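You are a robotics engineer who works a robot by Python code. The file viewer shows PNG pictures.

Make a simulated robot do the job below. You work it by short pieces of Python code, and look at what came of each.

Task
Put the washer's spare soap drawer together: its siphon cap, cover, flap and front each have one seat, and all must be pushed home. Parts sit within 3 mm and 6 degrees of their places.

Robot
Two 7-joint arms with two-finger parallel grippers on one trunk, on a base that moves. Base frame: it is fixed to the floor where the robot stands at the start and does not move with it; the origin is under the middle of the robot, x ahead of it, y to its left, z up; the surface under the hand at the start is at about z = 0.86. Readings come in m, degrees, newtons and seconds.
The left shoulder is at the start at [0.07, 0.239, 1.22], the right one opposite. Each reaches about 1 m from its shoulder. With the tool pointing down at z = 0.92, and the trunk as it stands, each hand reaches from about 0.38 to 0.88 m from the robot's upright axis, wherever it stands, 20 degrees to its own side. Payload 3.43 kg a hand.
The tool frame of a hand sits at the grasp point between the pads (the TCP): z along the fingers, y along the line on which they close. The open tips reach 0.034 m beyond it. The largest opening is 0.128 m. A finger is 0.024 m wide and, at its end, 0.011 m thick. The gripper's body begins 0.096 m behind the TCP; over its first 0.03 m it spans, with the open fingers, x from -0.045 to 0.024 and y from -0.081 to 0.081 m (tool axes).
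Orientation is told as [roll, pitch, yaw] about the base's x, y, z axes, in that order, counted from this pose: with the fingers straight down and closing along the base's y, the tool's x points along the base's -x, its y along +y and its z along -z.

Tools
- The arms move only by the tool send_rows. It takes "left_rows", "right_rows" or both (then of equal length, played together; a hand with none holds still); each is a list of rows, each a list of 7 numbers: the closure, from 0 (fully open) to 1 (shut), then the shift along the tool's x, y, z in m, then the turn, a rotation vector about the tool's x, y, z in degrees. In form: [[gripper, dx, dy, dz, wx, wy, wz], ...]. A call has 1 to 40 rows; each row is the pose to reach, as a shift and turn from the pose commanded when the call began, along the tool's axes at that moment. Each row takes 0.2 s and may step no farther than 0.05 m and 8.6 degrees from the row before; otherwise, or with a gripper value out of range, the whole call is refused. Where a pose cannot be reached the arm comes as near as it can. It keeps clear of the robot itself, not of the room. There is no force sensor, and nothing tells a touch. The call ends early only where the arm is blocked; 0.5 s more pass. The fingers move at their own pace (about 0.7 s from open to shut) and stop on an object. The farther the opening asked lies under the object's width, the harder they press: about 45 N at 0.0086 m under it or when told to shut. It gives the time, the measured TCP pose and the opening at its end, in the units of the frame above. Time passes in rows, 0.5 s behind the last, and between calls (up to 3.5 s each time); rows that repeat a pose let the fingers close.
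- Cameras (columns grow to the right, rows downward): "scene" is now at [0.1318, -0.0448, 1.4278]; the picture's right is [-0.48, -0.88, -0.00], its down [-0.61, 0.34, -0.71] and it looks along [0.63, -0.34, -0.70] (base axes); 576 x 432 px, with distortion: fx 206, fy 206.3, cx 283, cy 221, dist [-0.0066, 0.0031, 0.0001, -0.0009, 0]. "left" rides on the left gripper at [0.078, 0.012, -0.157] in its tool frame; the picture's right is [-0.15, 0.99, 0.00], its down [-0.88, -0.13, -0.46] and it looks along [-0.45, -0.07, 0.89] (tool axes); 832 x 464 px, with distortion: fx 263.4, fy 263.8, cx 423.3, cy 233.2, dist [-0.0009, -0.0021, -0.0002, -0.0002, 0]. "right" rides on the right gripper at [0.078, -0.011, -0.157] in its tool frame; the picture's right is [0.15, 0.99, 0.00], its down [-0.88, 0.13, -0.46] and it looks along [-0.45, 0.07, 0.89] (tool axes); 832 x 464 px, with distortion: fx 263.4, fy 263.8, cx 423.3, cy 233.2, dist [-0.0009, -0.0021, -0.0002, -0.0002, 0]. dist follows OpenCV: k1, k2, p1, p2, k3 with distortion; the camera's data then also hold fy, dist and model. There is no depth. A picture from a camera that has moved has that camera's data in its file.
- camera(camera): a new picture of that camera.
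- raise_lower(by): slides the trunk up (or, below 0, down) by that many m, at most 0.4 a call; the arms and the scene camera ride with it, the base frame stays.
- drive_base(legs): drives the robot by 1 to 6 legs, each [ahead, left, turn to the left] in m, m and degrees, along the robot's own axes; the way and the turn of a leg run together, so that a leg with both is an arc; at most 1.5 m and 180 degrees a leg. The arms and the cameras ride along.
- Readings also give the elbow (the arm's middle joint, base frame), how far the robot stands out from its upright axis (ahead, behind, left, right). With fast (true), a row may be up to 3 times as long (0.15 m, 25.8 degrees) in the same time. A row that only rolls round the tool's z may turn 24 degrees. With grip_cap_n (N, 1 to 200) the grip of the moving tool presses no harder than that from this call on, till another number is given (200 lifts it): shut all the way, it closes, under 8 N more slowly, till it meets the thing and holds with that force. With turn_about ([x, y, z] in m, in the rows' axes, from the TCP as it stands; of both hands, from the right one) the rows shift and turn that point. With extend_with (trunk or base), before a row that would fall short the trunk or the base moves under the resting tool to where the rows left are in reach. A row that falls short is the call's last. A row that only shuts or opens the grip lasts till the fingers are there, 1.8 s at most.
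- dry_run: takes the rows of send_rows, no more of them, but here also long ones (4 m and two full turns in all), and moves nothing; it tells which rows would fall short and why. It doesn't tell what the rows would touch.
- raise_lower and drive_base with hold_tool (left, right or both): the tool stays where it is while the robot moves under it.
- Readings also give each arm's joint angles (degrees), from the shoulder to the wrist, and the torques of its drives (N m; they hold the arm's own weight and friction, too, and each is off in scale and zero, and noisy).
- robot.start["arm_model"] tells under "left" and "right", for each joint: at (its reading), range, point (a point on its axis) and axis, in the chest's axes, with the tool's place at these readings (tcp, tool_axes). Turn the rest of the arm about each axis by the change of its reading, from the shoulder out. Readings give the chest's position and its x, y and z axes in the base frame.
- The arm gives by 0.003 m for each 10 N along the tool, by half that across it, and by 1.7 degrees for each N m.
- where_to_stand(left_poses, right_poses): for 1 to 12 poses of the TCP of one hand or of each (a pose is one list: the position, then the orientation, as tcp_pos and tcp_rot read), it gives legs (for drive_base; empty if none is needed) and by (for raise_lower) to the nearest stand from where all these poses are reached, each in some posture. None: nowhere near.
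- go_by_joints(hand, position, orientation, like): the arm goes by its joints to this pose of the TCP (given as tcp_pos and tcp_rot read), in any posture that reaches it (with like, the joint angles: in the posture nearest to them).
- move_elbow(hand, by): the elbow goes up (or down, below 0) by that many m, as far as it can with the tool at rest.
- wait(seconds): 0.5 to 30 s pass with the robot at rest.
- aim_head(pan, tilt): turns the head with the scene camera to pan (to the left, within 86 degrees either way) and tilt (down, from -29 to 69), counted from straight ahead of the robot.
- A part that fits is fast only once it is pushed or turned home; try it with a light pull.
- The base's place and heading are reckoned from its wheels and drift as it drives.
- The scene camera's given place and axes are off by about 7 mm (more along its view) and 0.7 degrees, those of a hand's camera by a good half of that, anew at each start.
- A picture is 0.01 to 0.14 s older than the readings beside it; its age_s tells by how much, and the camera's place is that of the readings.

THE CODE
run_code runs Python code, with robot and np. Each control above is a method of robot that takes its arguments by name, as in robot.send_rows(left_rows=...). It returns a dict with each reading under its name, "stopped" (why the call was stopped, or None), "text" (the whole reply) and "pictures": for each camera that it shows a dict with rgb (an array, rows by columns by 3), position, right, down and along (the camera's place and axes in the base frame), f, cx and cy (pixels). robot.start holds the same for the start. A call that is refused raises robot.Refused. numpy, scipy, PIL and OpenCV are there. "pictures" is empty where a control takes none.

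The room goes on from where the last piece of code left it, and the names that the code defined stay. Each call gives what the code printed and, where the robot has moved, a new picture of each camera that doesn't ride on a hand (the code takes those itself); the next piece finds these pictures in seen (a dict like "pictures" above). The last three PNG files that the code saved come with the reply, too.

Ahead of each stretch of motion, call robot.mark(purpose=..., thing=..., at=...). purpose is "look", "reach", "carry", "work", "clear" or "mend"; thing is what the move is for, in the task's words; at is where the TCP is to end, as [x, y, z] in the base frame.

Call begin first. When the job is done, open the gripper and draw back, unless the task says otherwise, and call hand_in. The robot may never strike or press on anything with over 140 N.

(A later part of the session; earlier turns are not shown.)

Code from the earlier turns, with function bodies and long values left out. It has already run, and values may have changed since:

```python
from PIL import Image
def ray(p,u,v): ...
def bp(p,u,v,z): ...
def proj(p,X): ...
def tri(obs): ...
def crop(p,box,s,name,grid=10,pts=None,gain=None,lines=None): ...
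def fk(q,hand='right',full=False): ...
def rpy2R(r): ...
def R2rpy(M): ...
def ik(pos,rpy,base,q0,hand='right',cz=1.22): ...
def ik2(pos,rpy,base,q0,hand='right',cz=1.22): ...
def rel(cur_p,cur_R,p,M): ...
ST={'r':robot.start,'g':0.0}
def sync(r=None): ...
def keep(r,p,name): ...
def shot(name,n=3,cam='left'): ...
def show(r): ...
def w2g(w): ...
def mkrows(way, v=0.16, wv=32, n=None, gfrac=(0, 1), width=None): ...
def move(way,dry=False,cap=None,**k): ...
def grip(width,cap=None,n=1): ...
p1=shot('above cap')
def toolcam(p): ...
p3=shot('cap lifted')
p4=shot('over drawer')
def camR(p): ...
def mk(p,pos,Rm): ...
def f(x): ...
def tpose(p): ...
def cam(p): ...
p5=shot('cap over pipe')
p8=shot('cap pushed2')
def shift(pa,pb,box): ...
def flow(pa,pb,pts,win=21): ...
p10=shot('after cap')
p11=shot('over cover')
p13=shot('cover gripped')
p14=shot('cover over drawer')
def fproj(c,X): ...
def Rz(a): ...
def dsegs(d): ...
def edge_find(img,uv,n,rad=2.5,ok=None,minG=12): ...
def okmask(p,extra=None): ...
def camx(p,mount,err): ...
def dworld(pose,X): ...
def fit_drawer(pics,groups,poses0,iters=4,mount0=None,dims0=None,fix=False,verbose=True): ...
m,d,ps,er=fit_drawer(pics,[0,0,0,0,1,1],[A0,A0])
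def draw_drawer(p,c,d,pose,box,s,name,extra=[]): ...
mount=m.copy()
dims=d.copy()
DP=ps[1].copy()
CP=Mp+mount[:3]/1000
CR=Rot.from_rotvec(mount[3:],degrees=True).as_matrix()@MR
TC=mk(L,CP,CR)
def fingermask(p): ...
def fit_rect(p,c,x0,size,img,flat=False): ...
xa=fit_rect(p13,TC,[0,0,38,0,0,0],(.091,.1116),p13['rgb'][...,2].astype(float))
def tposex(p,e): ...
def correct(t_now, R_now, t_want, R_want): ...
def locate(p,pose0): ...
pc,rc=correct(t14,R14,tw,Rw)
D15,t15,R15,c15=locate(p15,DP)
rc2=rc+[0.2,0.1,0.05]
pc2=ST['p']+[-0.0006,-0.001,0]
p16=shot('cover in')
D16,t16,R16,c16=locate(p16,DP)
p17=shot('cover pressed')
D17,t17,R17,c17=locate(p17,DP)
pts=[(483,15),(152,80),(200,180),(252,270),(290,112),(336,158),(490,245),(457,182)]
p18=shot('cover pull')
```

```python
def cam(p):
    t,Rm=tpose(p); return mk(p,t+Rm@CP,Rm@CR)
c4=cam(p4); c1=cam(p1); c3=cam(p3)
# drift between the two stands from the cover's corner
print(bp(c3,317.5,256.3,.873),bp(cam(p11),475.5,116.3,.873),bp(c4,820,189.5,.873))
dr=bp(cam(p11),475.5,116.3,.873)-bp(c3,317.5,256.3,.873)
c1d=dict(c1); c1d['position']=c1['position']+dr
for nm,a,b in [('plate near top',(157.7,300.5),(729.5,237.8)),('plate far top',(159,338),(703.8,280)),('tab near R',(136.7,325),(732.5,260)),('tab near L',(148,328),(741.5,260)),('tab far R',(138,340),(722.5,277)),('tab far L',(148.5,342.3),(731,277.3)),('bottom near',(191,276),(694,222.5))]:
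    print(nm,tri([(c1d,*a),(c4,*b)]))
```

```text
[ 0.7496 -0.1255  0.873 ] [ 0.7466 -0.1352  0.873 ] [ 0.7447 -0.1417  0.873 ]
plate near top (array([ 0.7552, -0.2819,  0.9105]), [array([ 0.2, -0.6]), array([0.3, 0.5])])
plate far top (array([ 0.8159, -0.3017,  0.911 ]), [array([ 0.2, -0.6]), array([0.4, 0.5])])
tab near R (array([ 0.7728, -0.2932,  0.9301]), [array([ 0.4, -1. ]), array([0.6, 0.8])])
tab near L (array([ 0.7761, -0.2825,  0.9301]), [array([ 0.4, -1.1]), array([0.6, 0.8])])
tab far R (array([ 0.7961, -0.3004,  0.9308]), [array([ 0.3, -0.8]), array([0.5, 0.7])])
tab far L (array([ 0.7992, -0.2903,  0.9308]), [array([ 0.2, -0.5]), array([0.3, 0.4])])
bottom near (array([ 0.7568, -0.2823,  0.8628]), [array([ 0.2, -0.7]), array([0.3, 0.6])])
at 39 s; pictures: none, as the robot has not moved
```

```python
robot.mark(purpose='clear',thing='cover',at=[0.555,-0.59,1.0])
move([([pc2[0],pc2[1],0.9535],rc2)],n=2)
grip(0.026)
robot.mark(purpose='reach',thing='flap',at=[0.786,-0.2916,0.948])
way=[([pc2[0]+.001,pc2[1]+.002,0.995],[0,0,82]),([0.60,-0.53,1.03],[0,0,58]),([0.72,-0.37,1.035],[0,0,5]),([0.786,-0.2916,1.005],[0,0,-17.8])]
move(way,dry=True,v=0.2,wv=36,width=0.04,gfrac=(.3,1))
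move(way,v=0.2,wv=36,width=0.04,gfrac=(.3,1))
p19=shot('over flap'); c19=cam(p19); print(tpose(p19)[0],R2rpy(tpose(p19)[1])); Image.fromarray(p19['rgb']).resize((1664,928),Image.BICUBIC).save('a.png')
crop(p19,(380,130,470,230),12,'b.png',grid=5)
```

```text
t 39.6 stopped None pos [0.5515, -0.5961, 0.9548] rot [-0.1, 0.1, 82.8] w 0.0106
 q [84.4, 19.8, -87.1, 99.1, -95.3, 91.6, 3.9] tq [27.95, 2.16, 10.26, 0.11, -0.08, -0.08, -0.15] chest [0.0057, -0.4067, 1.2241]
 meas-cmd mm [ 0.9 -0.   1.3] deg [-0.41 -0.17  0.17]
t 40.1 stopped None pos [0.5515, -0.5961, 0.9545] rot [-0.1, 0.0, 82.8] w 0.0256
 q [84.3, 19.8, -87.2, 99.2, -95.4, 91.6, 3.9] tq [26.78, 0.8, 9.55, -0.33, 0.04, 0.04, -0.13] chest [0.0055, -0.4066, 1.2241]
 meas-cmd mm [ 0.9 -0.   1. ] deg [-0.31 -0.18  0.17]
19 every row is in reach
t 45.3 stopped None pos [0.7874, -0.2922, 1.0033] rot [-0.5, -0.1, -17.6] w 0.0396
 q [87.1, 48.9, -83.0, 79.4, -92.5, 93.9, -145.3] tq [26.32, 2.19, 9.34, -0.75, -0.03, 0.15, -0.09] chest [0.0048, -0.4072, 1.2282]
 meas-cmd mm [ 1.4 -0.6 -1.7] deg [-0.51  0.06  0.2 ]
[ 0.7871 -0.2922  1.0038] [ -0.4863  -0.0899 -17.5728]
at 45 s; pictures: scene, a.png, b.png
```

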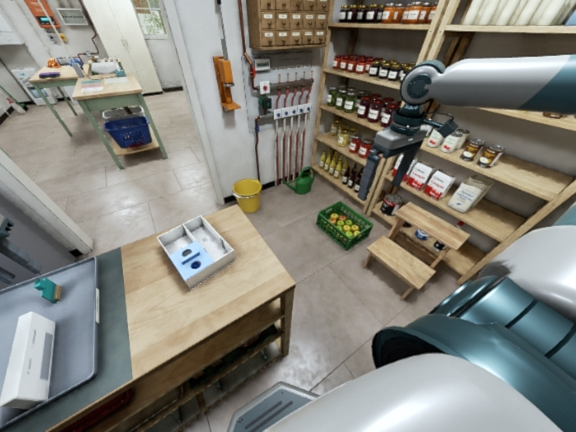

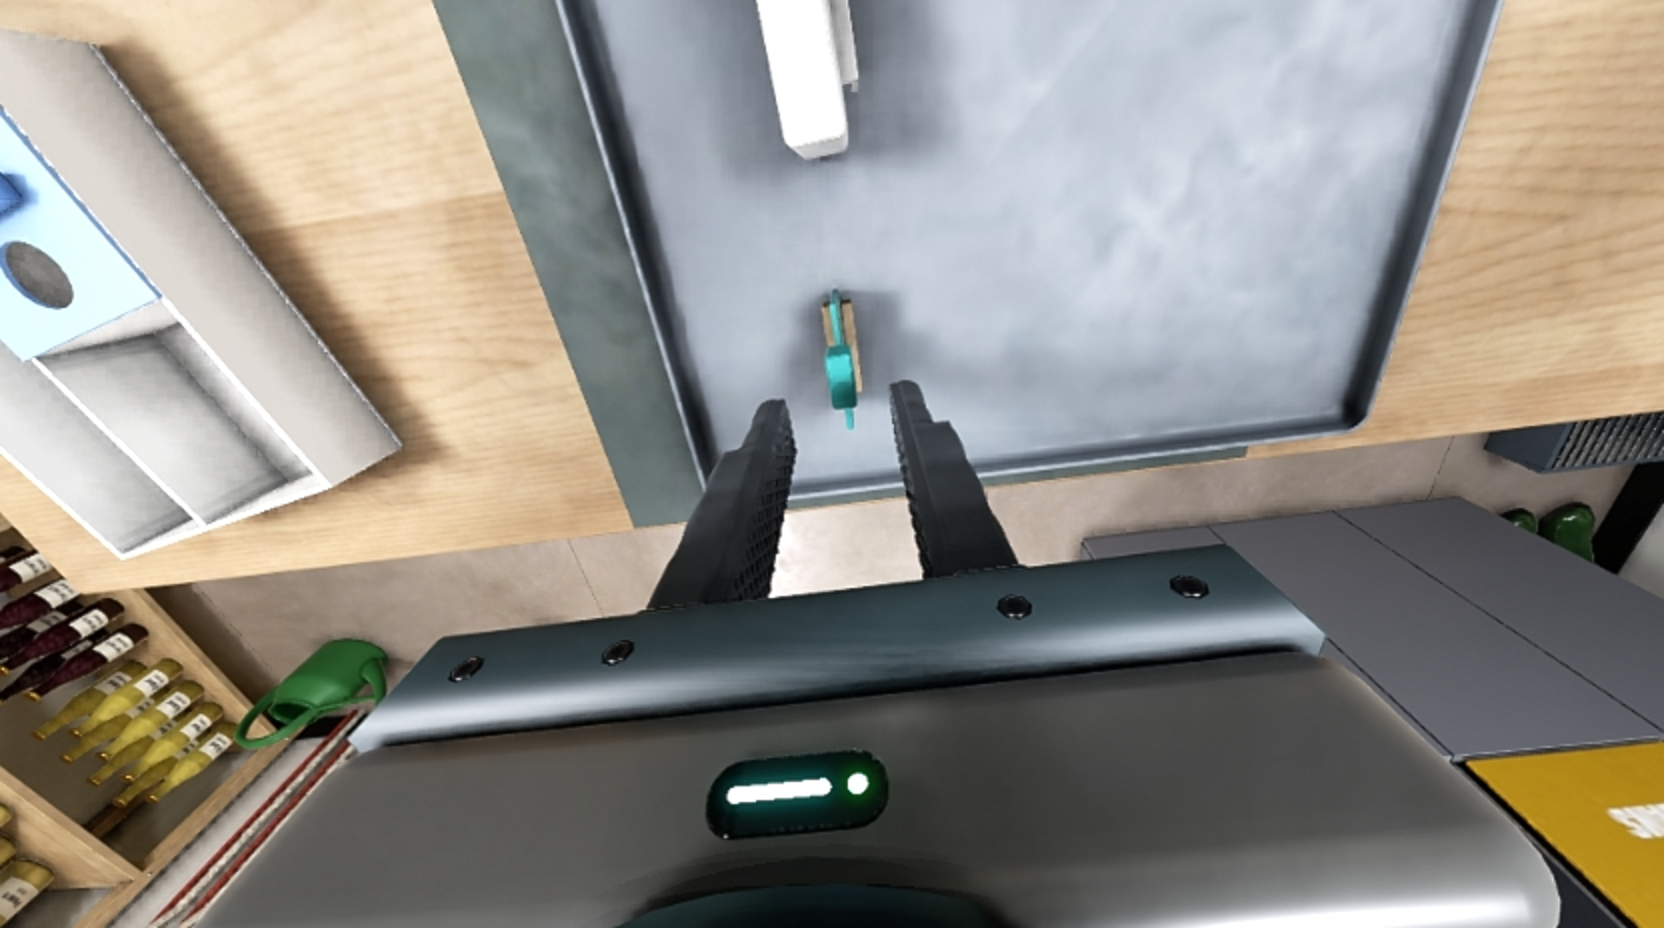

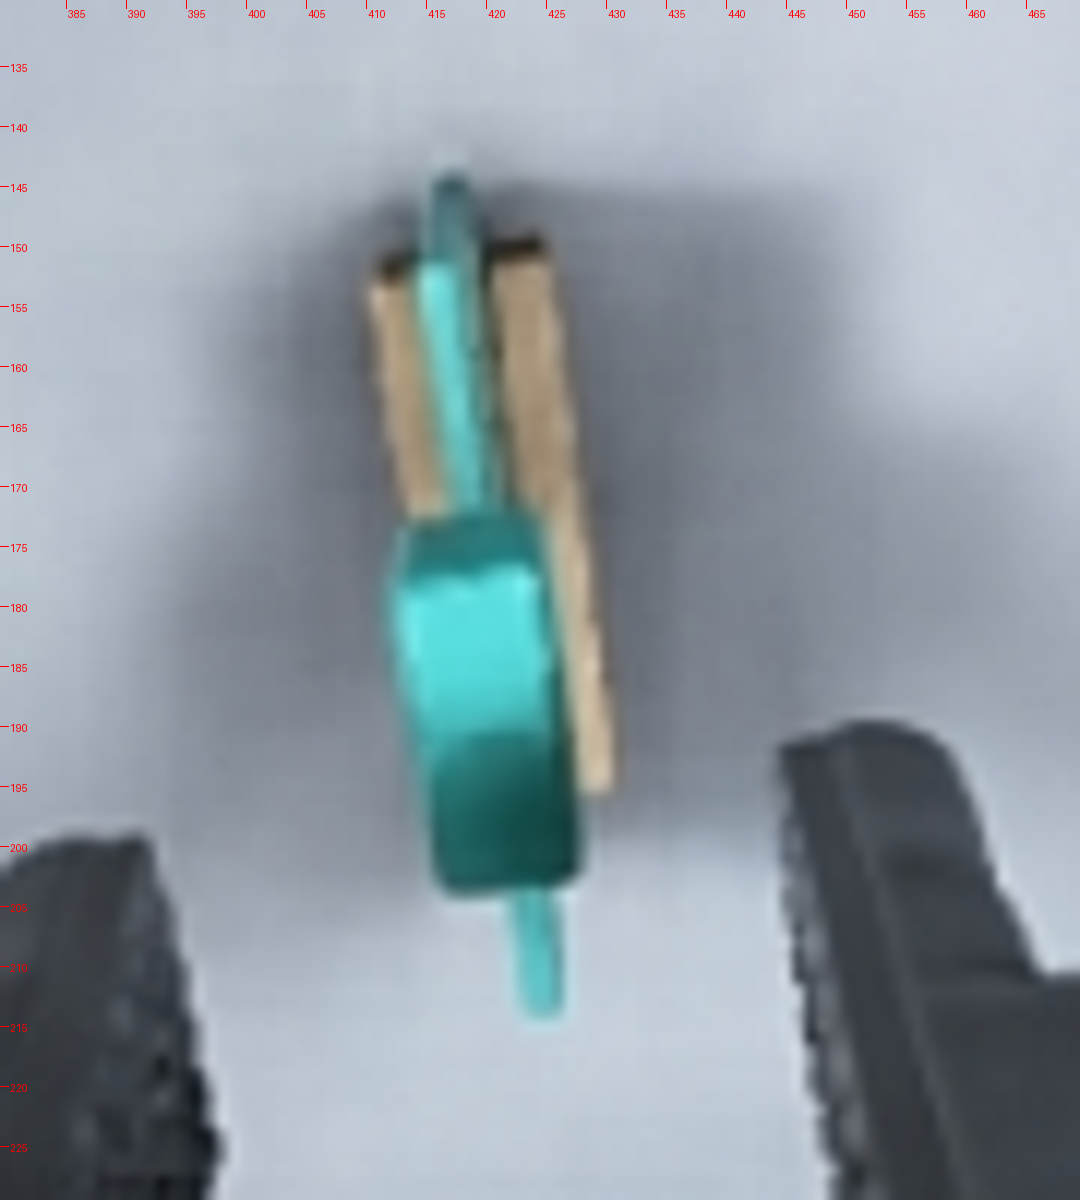

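```python
c4=camx(p4,mount,er[0])
fl={}
for nm,a,b in [('pn',(415.6,151.3),(729.5,237.8)),('pf',(424.7,214.3),(703.8,280)),('tn',(418.3,177),(737,260)),('tf',(422,203.8),(726.7,277.2))]:
    fl[nm]=tri([(c19,*a),(c4,*b)]); print(nm,fl[nm])
for z in (.911,.914):
    a,b=bp(c19,415.6,151.3,z),bp(c19,424.7,214.3,z); print(a,b,(a+b)/2,np.linalg.norm(a-b),np.degrees(np.arctan2(*(b-a)[1::-1])))
    a,b=bp(c19,418.3,177,z+.02),bp(c19,422,203.8,z+.02); print(a,b,(a+b)/2,np.linalg.norm(a-b))
crop(p8,(715,295,832,410),10,'a.png',grid=5)
crop(p19,(365,0,445,90),12,'b.png',grid=5)
```

```text
pn (array([ 0.754 , -0.2819,  0.9102]), [array([ 0.1, -0.8]), array([-0.3,  0.6])])
pf (array([ 0.8144, -0.302 ,  0.9111]), [array([ 0.1, -0.8]), array([-0.2,  0.6])])
tn (array([ 0.7726, -0.2879,  0.9297]), [array([ 0. , -0.4]), array([-0.2,  0.3])])
tf (array([ 0.7962, -0.2958,  0.9309]), [array([ 0.1, -0.8]), array([-0.2,  0.6])])
[ 0.7546 -0.2823  0.911 ] [ 0.8152 -0.3024  0.911 ] [ 0.7849 -0.2923  0.911 ] 0.06391423589241317 -18.40368525888236
[ 0.7726 -0.2879  0.931 ] [ 0.7969 -0.2962  0.931 ] [ 0.7847 -0.2921  0.931 ] 0.025629728254199787
[ 0.7541 -0.2819  0.914 ] [ 0.8141 -0.3019  0.914 ] [ 0.7841 -0.2919  0.914 ] 0.06315383746796423 -18.403685258882312
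[ 0.7719 -0.2875  0.934 ] [ 0.7958 -0.2957  0.934 ] [ 0.7839 -0.2916  0.934 ] 0.02529853896409469
at 45 s; pictures: a.png, b.png
```

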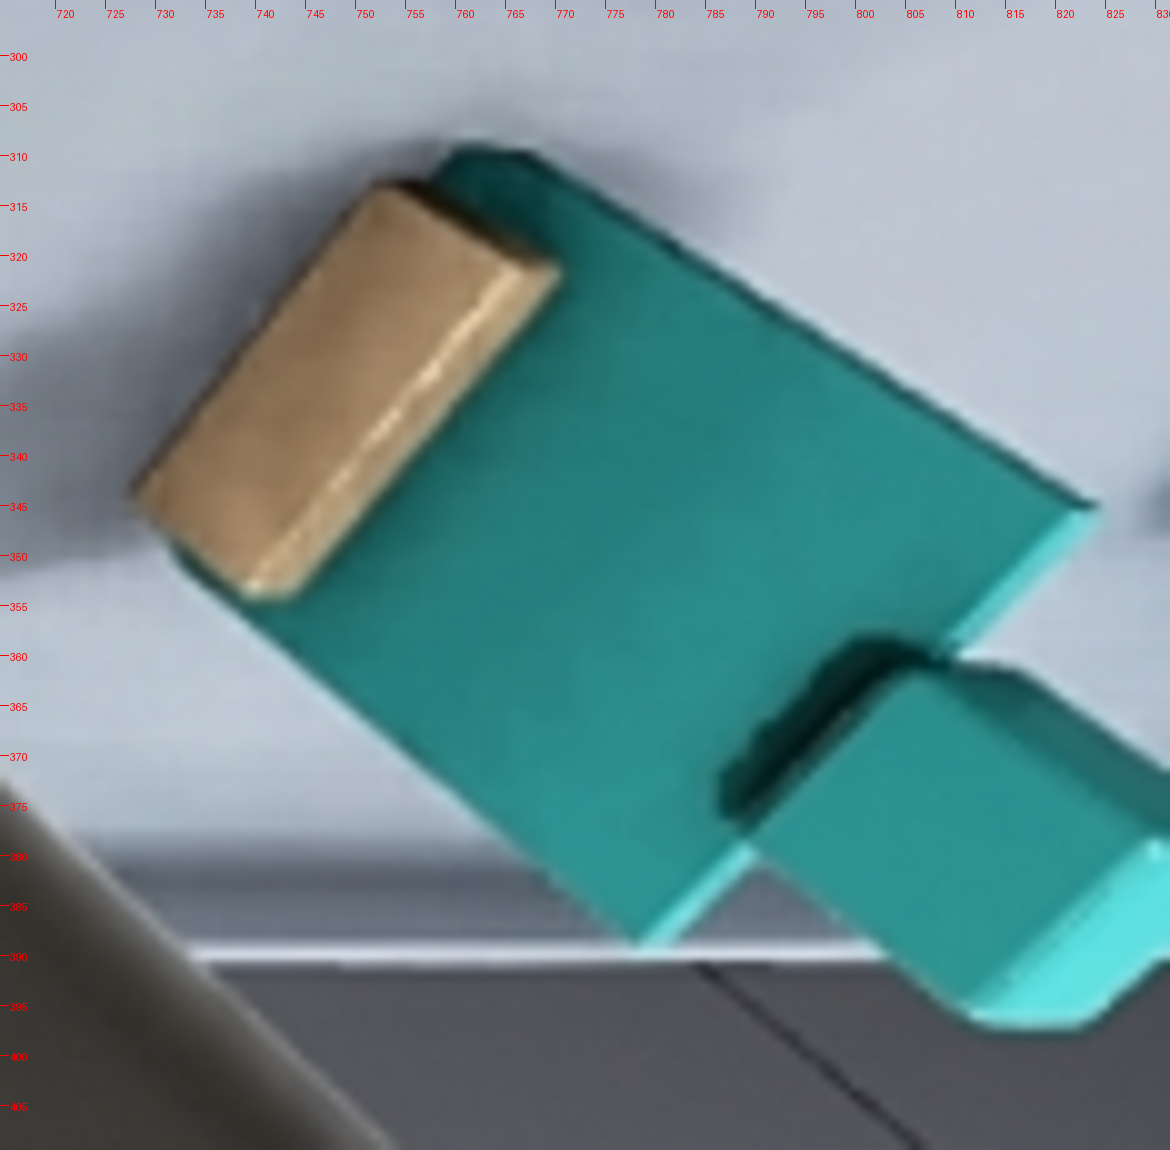

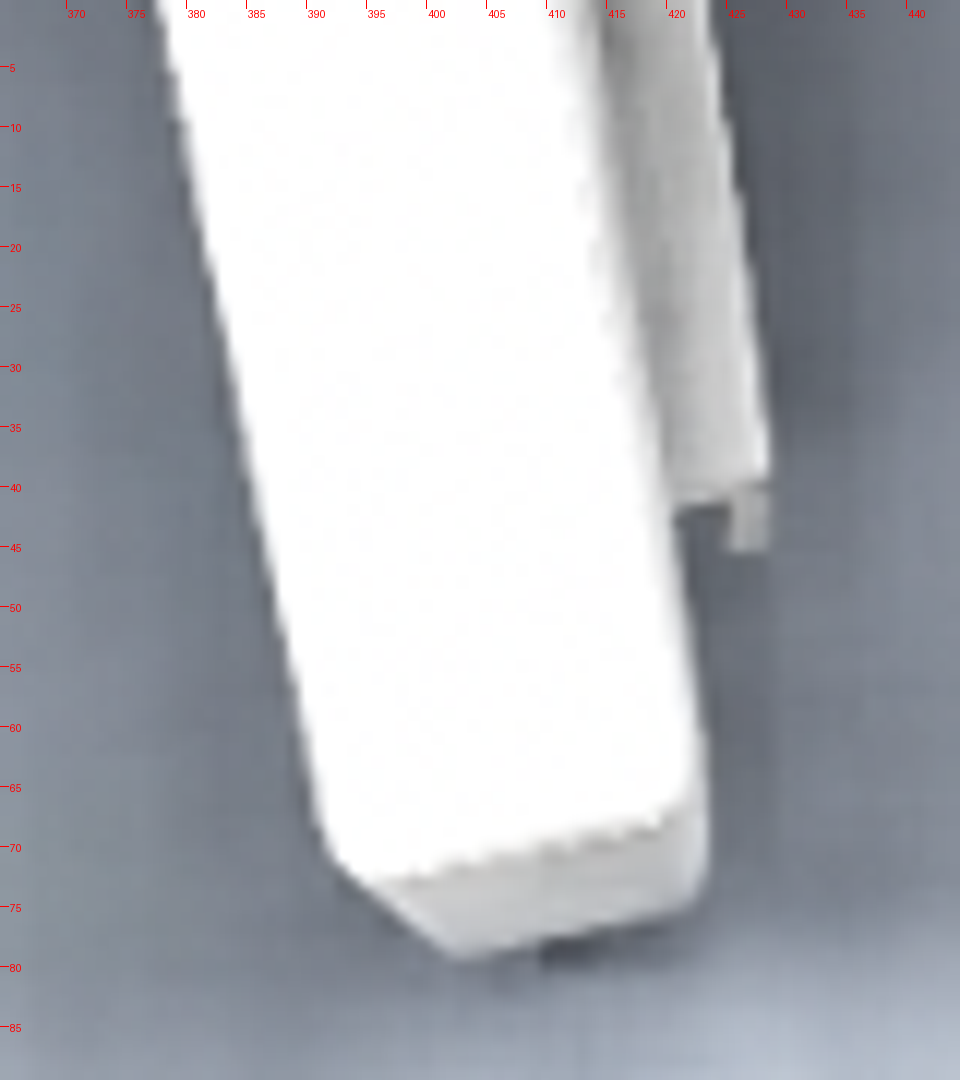

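```python
t19,R19=tpose(p19)
pc,rc=correct(t19,R19,np.array([0.7846,-0.2922,0.9475]),rpy2R([-0.1,0,-18.3]))
move([(pc,rc)],v=0.09,width=0.026,gfrac=(0.2,0.8))
p20=shot('at flap'); print(tpose(p20)[0],R2rpy(tpose(p20)[1]))
grip(0)
p21=shot('flap gripped'); print(tpose(p21)[0],R2rpy(tpose(p21)[1]))
crop(p20,(380,150,460,260),11,'a.png',grid=5);crop(p21,(380,150,460,260),11,'b.png',grid=5)
```

```text
t 46.5 stopped None pos [0.7851, -0.2911, 0.9482] rot [0.1, -0.2, -18.6] w 0.0267
 q [82.5, 48.8, -84.1, 79.7, -95.1, 89.2, -145.9] tq [25.26, 2.66, 8.97, 0.06, -0.05, 0.07, -0.14] chest [0.0049, -0.4072, 1.2282]
 meas-cmd mm [ 1.6  0.5 -0.5] deg [-0.36 -0.19 -0.07]
[ 0.7845 -0.2912  0.948 ] [  0.1131  -0.134  -18.5484]
t 47.1 stopped None pos [0.7849, -0.2914, 0.9478] rot [0.0, 0.1, -18.6] w 0.0108
 q [82.5, 48.7, -84.2, 79.6, -95.0, 89.3, -145.9] tq [26.38, 3.26, 9.59, -0.73, 0.02, 0.0, -0.14] chest [0.0049, -0.4072, 1.2282]
 meas-cmd mm [ 1.4  0.2 -0.9] deg [-0.36  0.13 -0.07]
[ 0.7844 -0.2922  0.9473] [  0.0488   0.105  -18.534 ]
at 47 s; pictures: scene, a.png, b.png
```

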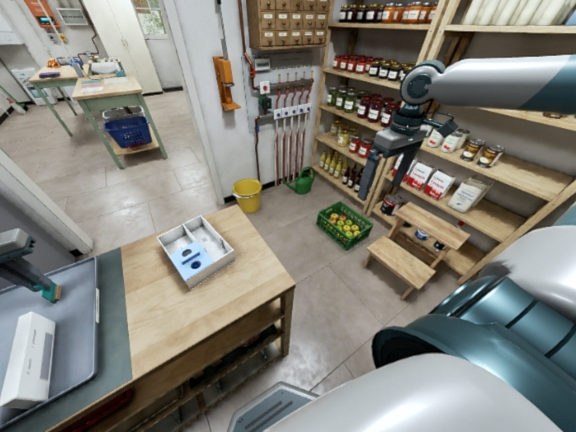

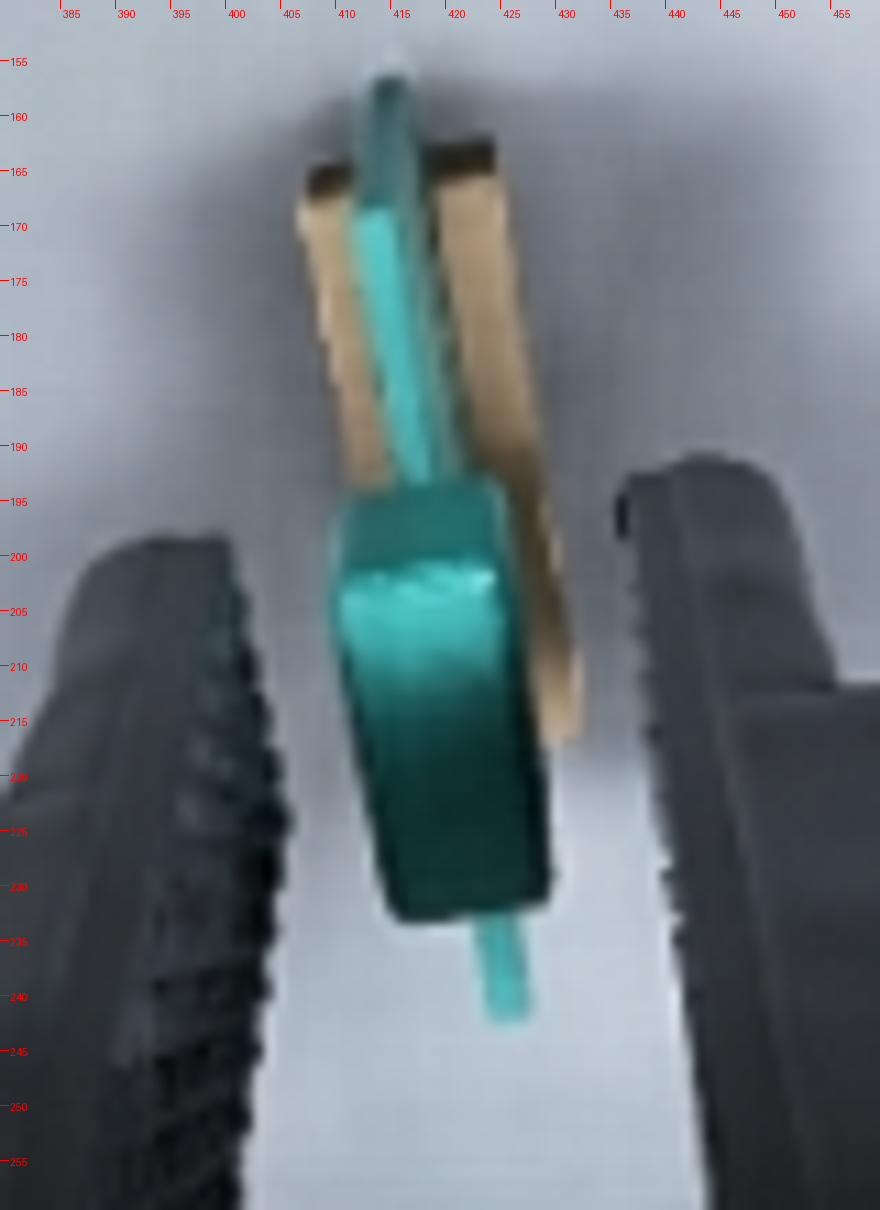

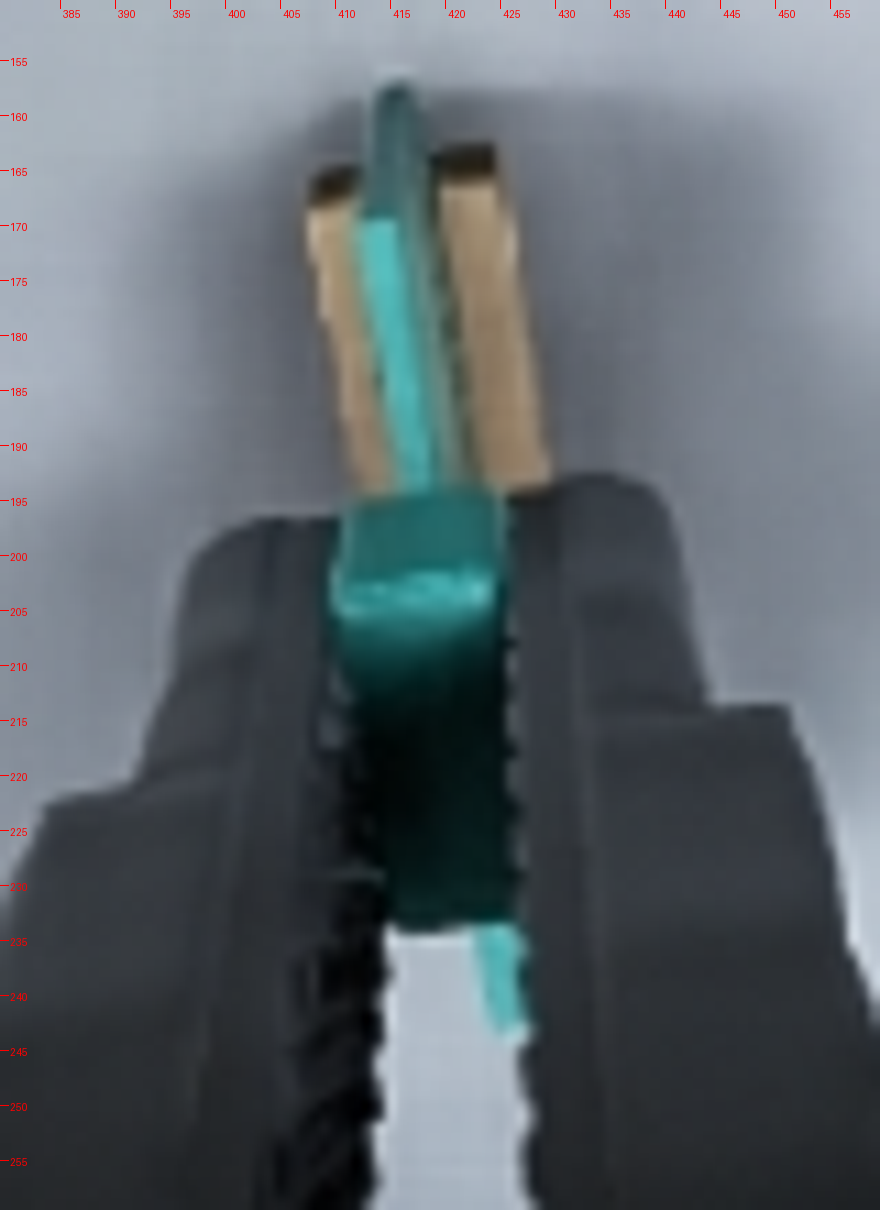

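```python
def incam(c,pose):
    q=dict(c); Rm=Rz(pose[3]).T; q['position']=Rm@(c['position']-pose[:3])
    for k in ('right','down','along'): q[k]=Rm@c[k]
    return q
d10=incam(camx(p10,mount,er[4]),ps[1]); d14=incam(camx(p14,mount,er[5]),ps[1]); d5=incam(camx(p5,mount,er[1]),ps[0]); d8=incam(camx(p8,mount,er[3]),ps[0]); d4=incam(camx(p4,mount,er[0]),ps[0]); d17=incam(c17,D17); d15=incam(c15,D15)
crop(p17,(355,35,405,75),22,'a.png',grid=5)
crop(p17,(375,125,425,160),22,'b.png',grid=5,gain=(120,255))
crop(p8,(270,235,325,300),16,'c.png',grid=5)
```

```text
at 47 s; pictures: a.png, b.png, c.png
```

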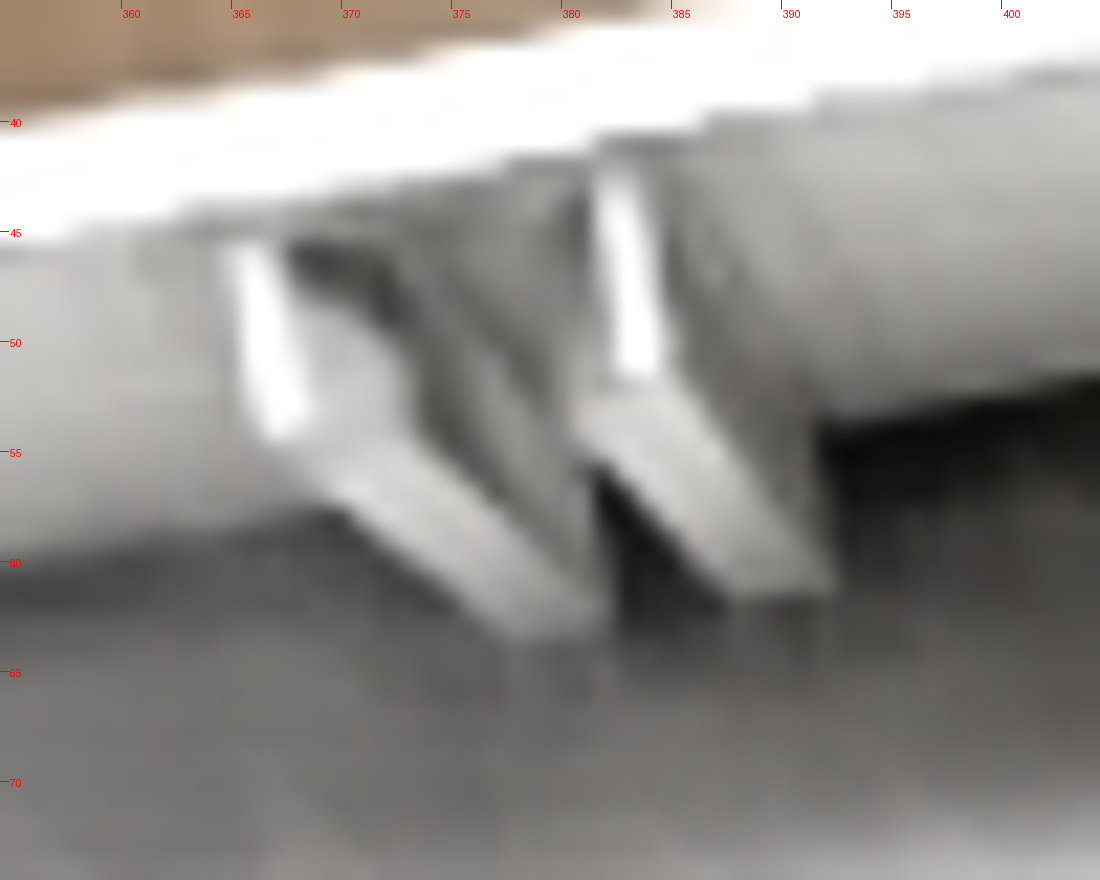

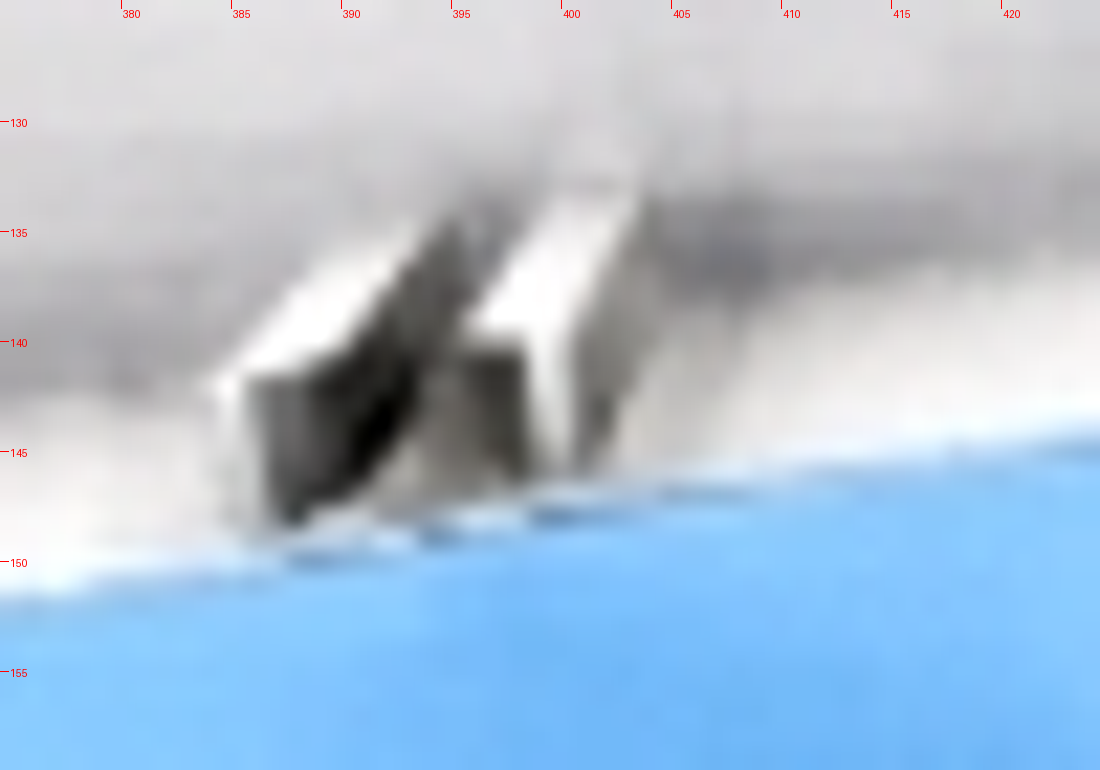

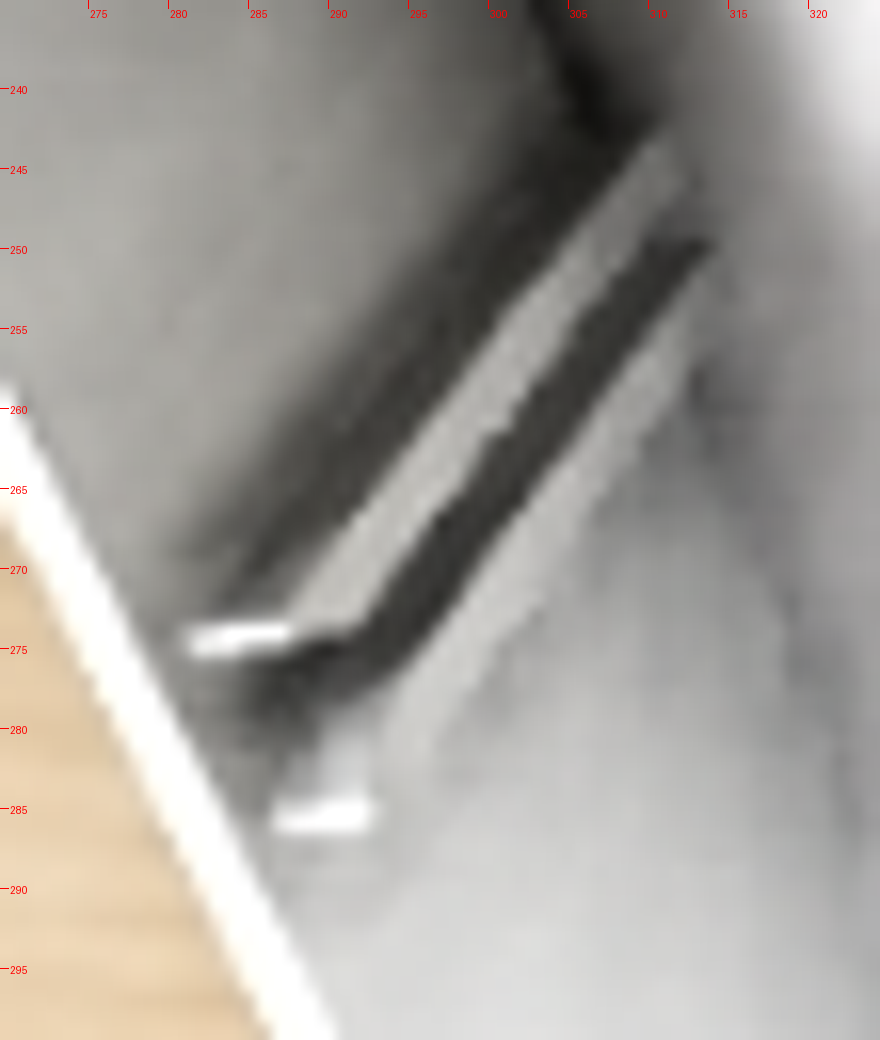

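```python
a=tri([(d17,383.2,46.8),(d8,284.4,274.3),(d10,292.3,185.3)]); b=tri([(d17,366.6,50),(d8,289.7,285.5),(d10,294,195)]); print(a,b)
zt=(a[0][2]+b[0][2])/2
print('divider side',bp(d17,399.5,143,zt),bp(d17,385.4,145,zt))
print('foot',tri([(d17,392.5,61.4),(d8,310.5,242.5)]),tri([(d17,382.3,62.8),(d8,314,249.7)]))
t21,R21=tpose(p21)
zz=t21[2]-0.9108
for z in (zz,zz-.001):
    a,b=bp(TC,413.9,169.3,z),bp(TC,425.8,243.2,z); print('flap top in tool',a,b,(a+b)/2,np.linalg.norm(a-b))
print('bottom',bp(TC,415.3,156.7,zz+.046))
c20=cam(p20)
print(tri([(c19,415.6,151.3),(c20,413.5,168.3),(c4,729.5,237.8)]),tri([(c19,424.7,214.3),(c20,426,242.3),(c4,703.8,280)]))
```

```text
(array([ 0.0638,  0.0054, -0.003 ]), [array([-0.2,  0.5]), array([-0. , -0.2]), array([-0.3,  0. ])]) (array([ 0.0744,  0.0054, -0.0026]), [array([ 0.1, -0.1]), array([-0.2,  0. ]), array([0.2, 0.1])])
divider side [ 0.0639  0.0645 -0.0028] [ 0.0746  0.0645 -0.0028]
foot (array([ 0.0631,  0.008 , -0.0494]), [array([ 0.1, -0.1]), array([0.1, 0.1])]) (array([ 0.0716,  0.0076, -0.051 ]), [array([ 0. , -0.1]), array([0.1, 0. ])])
flap top in tool [0.031  0.0001 0.0365] [-0.0325 -0.0003  0.0365] [-0.0008 -0.0001  0.0365] 0.06351081556949902
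flap top in tool [0.0312 0.0002 0.0355] [-0.032  -0.0002  0.0355] [-0.0004 -0.      0.0355] 0.0631868022625881
bottom [ 0.0313 -0.      0.0825]
(array([ 0.7544, -0.2816,  0.9099]), [array([ 0.5, -0.7]), array([-0.6, -0.3]), array([-0.4,  0.6])]) (array([ 0.8148, -0.3017,  0.9109]), [array([ 0.4, -0.7]), array([-0.5, -0.1]), array([-0.2,  0.6])])
at 47 s; pictures: none, as the robot has not moved
```

```python
slot=np.array([.0692,.035,0]); sw=dworld(D17,slot); print(sw)
robot.mark(purpose='carry',thing='flap',at=[float(sw[0]),float(sw[1]),0.946])
p0=ST['p'].copy(); r0=R2rpy(ST['R'])
way=[(p0+[0,0,0.035],r0),(p0+[-0.012,-0.03,0.085],[0,0,-10]),([0.63,-0.56,1.05],[0,0,56]),([sw[0],sw[1],1.012],[-0.05,-0.3,82.3])]
move(way,v=0.18,wv=36)
p22=shot('flap over slot'); p22['pose']=tpose(p22)
def greenok(p,D):
    c=cam(p); cov=fproj(c,dworld(D,np.array([[0,.0675,.003],[.1116,.0675,.003],[.1116,.1585,.003],[0,.1585,.003]])))
    return okmask(p,[cov])
p22['ok']=greenok(p22,D17)
D22,t22,R22,c22=locate(p22,D17)
fb=np.array([-.0005,0,.0835])
print('flap foot - slot (drawer axes)',Rz(D22[3]).T@(t22+R22@fb-dworld(D22,slot)))
draw_drawer(p22,c22,dims,D22,(220,110,540,330),5,'a.png')
crop(p22,(385,130,455,260),10,'b.png',grid=5)
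```

```text
[ 0.5552 -0.6764  0.9127]
t 52.3 stopped None pos [0.5559, -0.6766, 1.0131] rot [-0.3, -0.1, 82.2] w 0.0108
 q [88.0, 8.9, -84.0, 85.2, -92.9, 95.3, 0.2] tq [28.26, 1.59, 9.92, 0.05, -0.07, -0.06, -0.07] chest [0.0053, -0.4073, 1.2316]
 meas-cmd mm [ 0.7 -0.2  1.1] deg [-0.23 -0.22 -0.1 ]
drawer [ 0.4813 -0.7025  0.9132 -7.7033] err [ 0.   -0.    0.   -0.03  0.01  0.  ] tool [ 0.5559 -0.6765  1.0128] [-0.2567 -0.023  82.2548]
flap foot - slot (drawer axes) [0.0016 0.0013 0.0161]
at 52 s; pictures: scene, a.png, b.png
```

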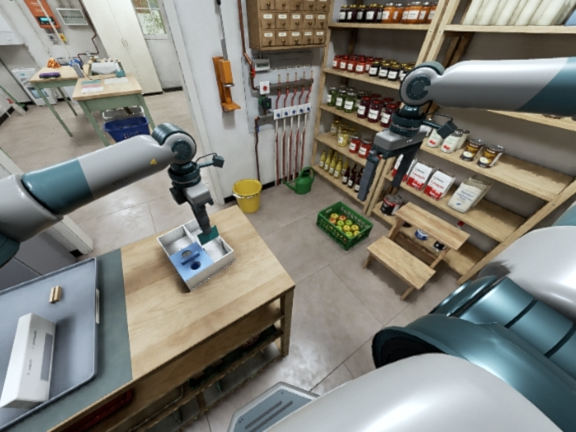

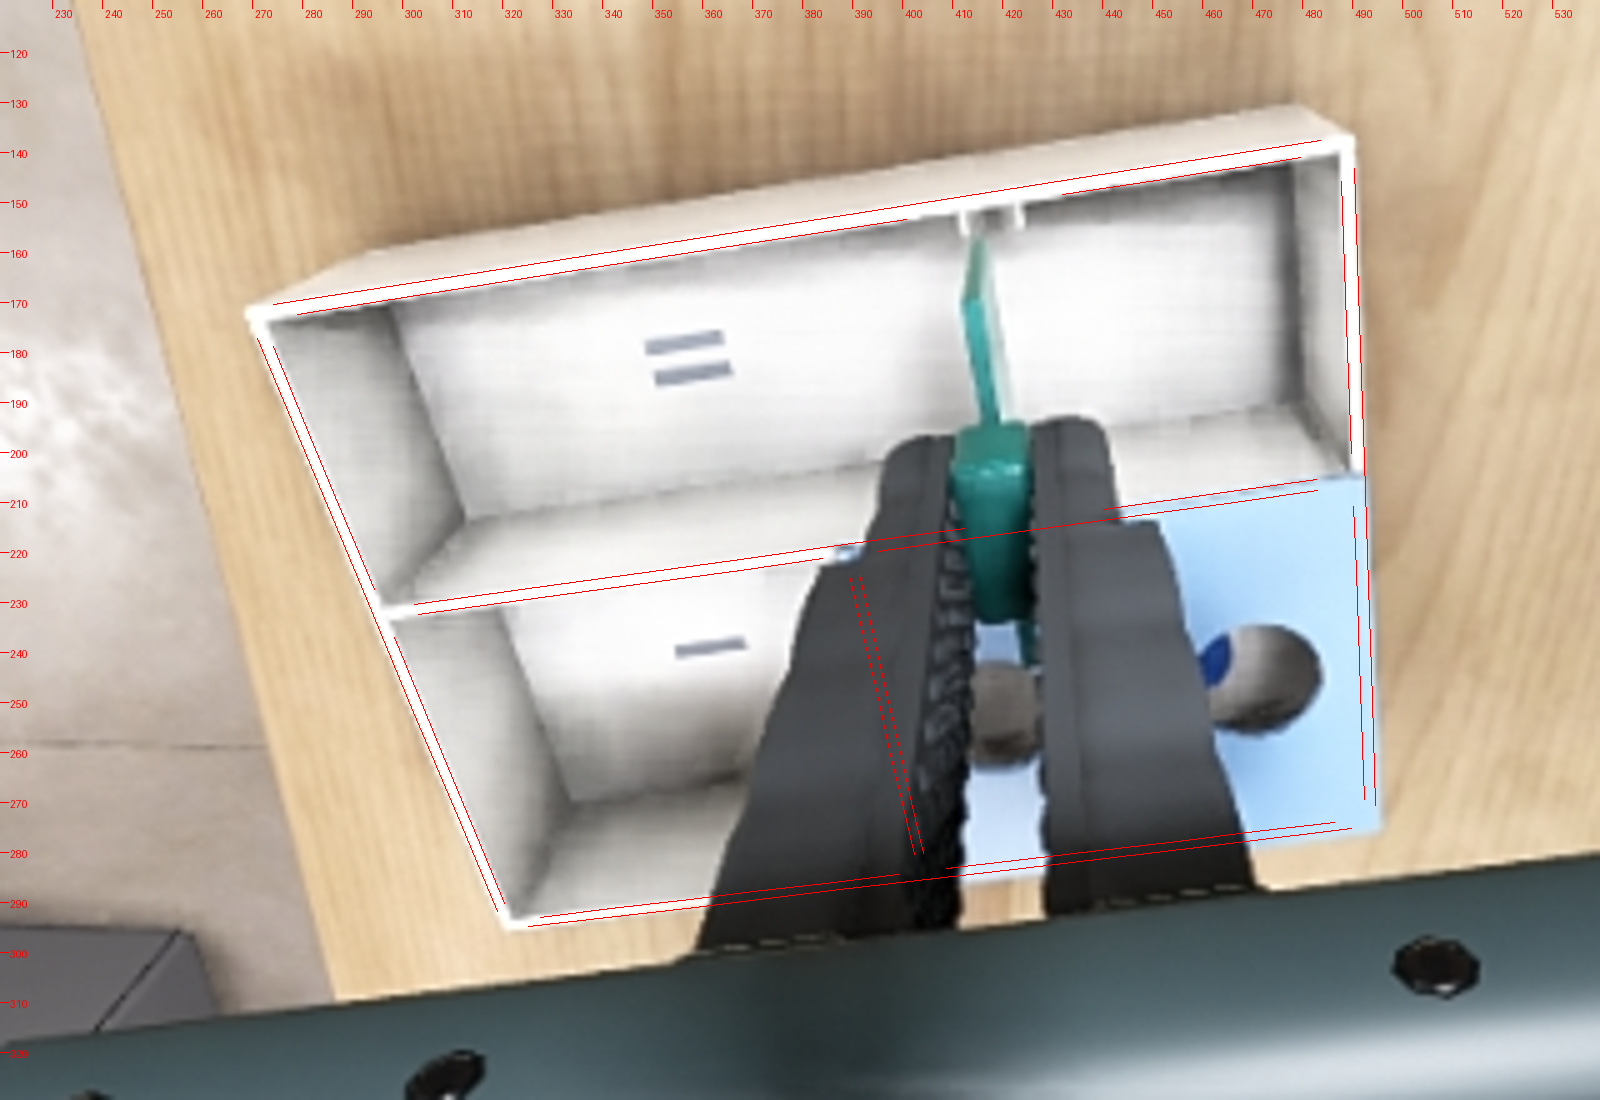

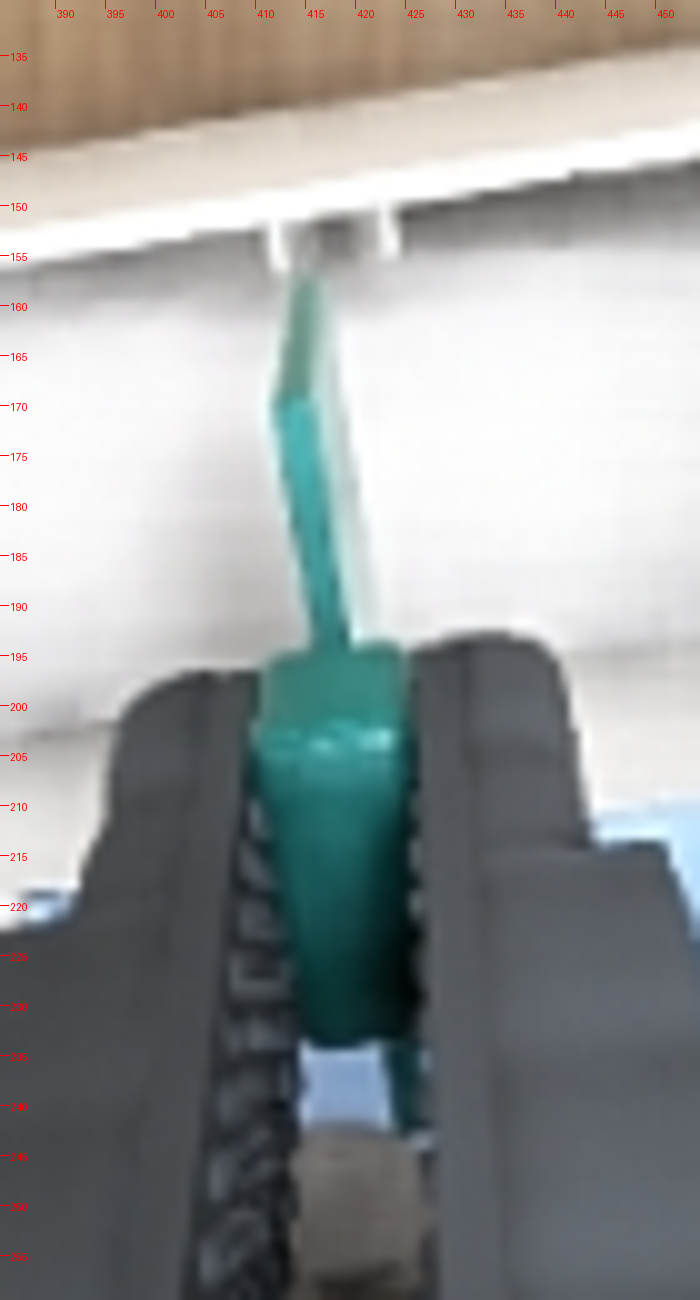

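```python
Rw=rpy2R([0,0.05,D22[3]+90]); tw=dworld(D22,slot)-Rw@fb; tw[2]=1.002
pc,rc=correct(t22,R22,tw,Rw); print(pc,rc)
move([(pc,rc),(pc+[0,0,-0.021],rc)],v=0.025)
p23=shot('flap entering'); p23['pose']=tpose(p23); p23['ok']=greenok(p23,D22)
D23,t23,R23,c23=locate(p23,D22)
print('flap foot - slot (drawer axes)',Rz(D23[3]).T@(t23+R23@fb-dworld(D23,slot)))
crop(p23,(385,130,455,260),10,'b.png',grid=5)
```

```text
[ 0.5538 -0.6774  1.0012] [ 0.2067 -0.2272 82.3407]
t 54.2 stopped None pos [0.5546, -0.6775, 0.9815] rot [0.5, 0.0, 82.1] w 0.0108
 q [85.6, 8.7, -85.4, 84.5, -94.4, 93.4, -0.3] tq [28.39, 0.37, 9.92, -0.13, -0.15, -0.12, -0.08] chest [0.0053, -0.4074, 1.2316]
 meas-cmd mm [ 0.8 -0.1  1.3] deg [-0.19  0.32 -0.24]
drawer [ 0.4819 -0.703   0.9133 -7.7216] err [ 0.   -0.    0.   -0.01  0.01  0.  ] tool [ 0.5553 -0.678   0.9814] [ 0.5045 -0.0047 82.2124]
flap foot - slot (drawer axes) [-0.0005  0.0001 -0.0154]
at 54 s; pictures: scene, b.png
```

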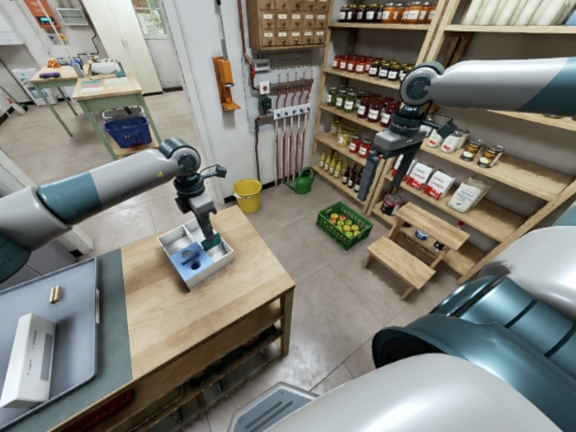

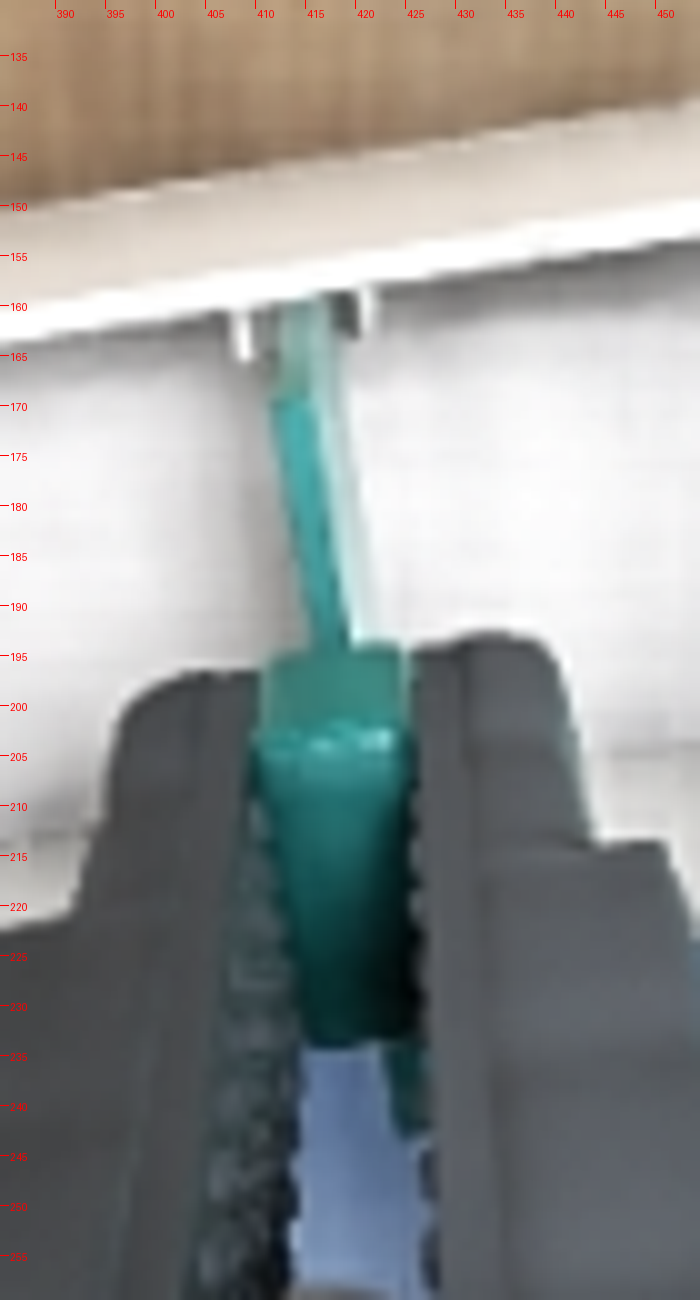

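```python
robot.mark(purpose='work',thing='flap',at=[0.555,-0.678,0.9455])
rc3=rc+[-0.25,0,0.05]; pc3=ST['p'].copy()
move([([pc3[0],pc3[1],0.950],rc3),([pc3[0],pc3[1],0.931],rc3)],v=0.035)
p24=shot('flap pressed'); p24['pose']=tpose(p24); p24['ok']=greenok(p24,D22)
D24,t24,R24,c24=locate(p24,D22)
print('flap foot - slot (drawer axes)',Rz(D24[3]).T@(t24+R24@fb-dworld(D24,slot)))
crop(p24,(385,130,455,260),10,'b.png',grid=5)
Image.fromarray(p24['rgb']).resize((1664,928),Image.BICUBIC).save('a.png')
```

```text
t 56.3 stopped None pos [0.5548, -0.6757, 0.9456] rot [0.0, 0.0, 82.2] w 0.0108
 q [82.8, 8.7, -87.2, 83.8, -97.3, 90.8, -0.9] tq [14.62, 0.64, 0.49, -1.25, -0.61, -0.69, -0.08] chest [0.0014, -0.4063, 1.2322]
 meas-cmd mm [ 1.   1.7 14.6] deg [-0.22  0.07 -0.19]
drawer [ 0.4811 -0.7018  0.9126 -7.6609] err [ 0.   -0.    0.   -0.04  0.03  0.  ] tool [ 0.5544 -0.6761  0.9452] [ 0.0496  0.0291 82.262 ]
flap foot - slot (drawer axes) [-0.0001  0.0007 -0.0509]
at 56 s; pictures: scene, b.png, a.png
```

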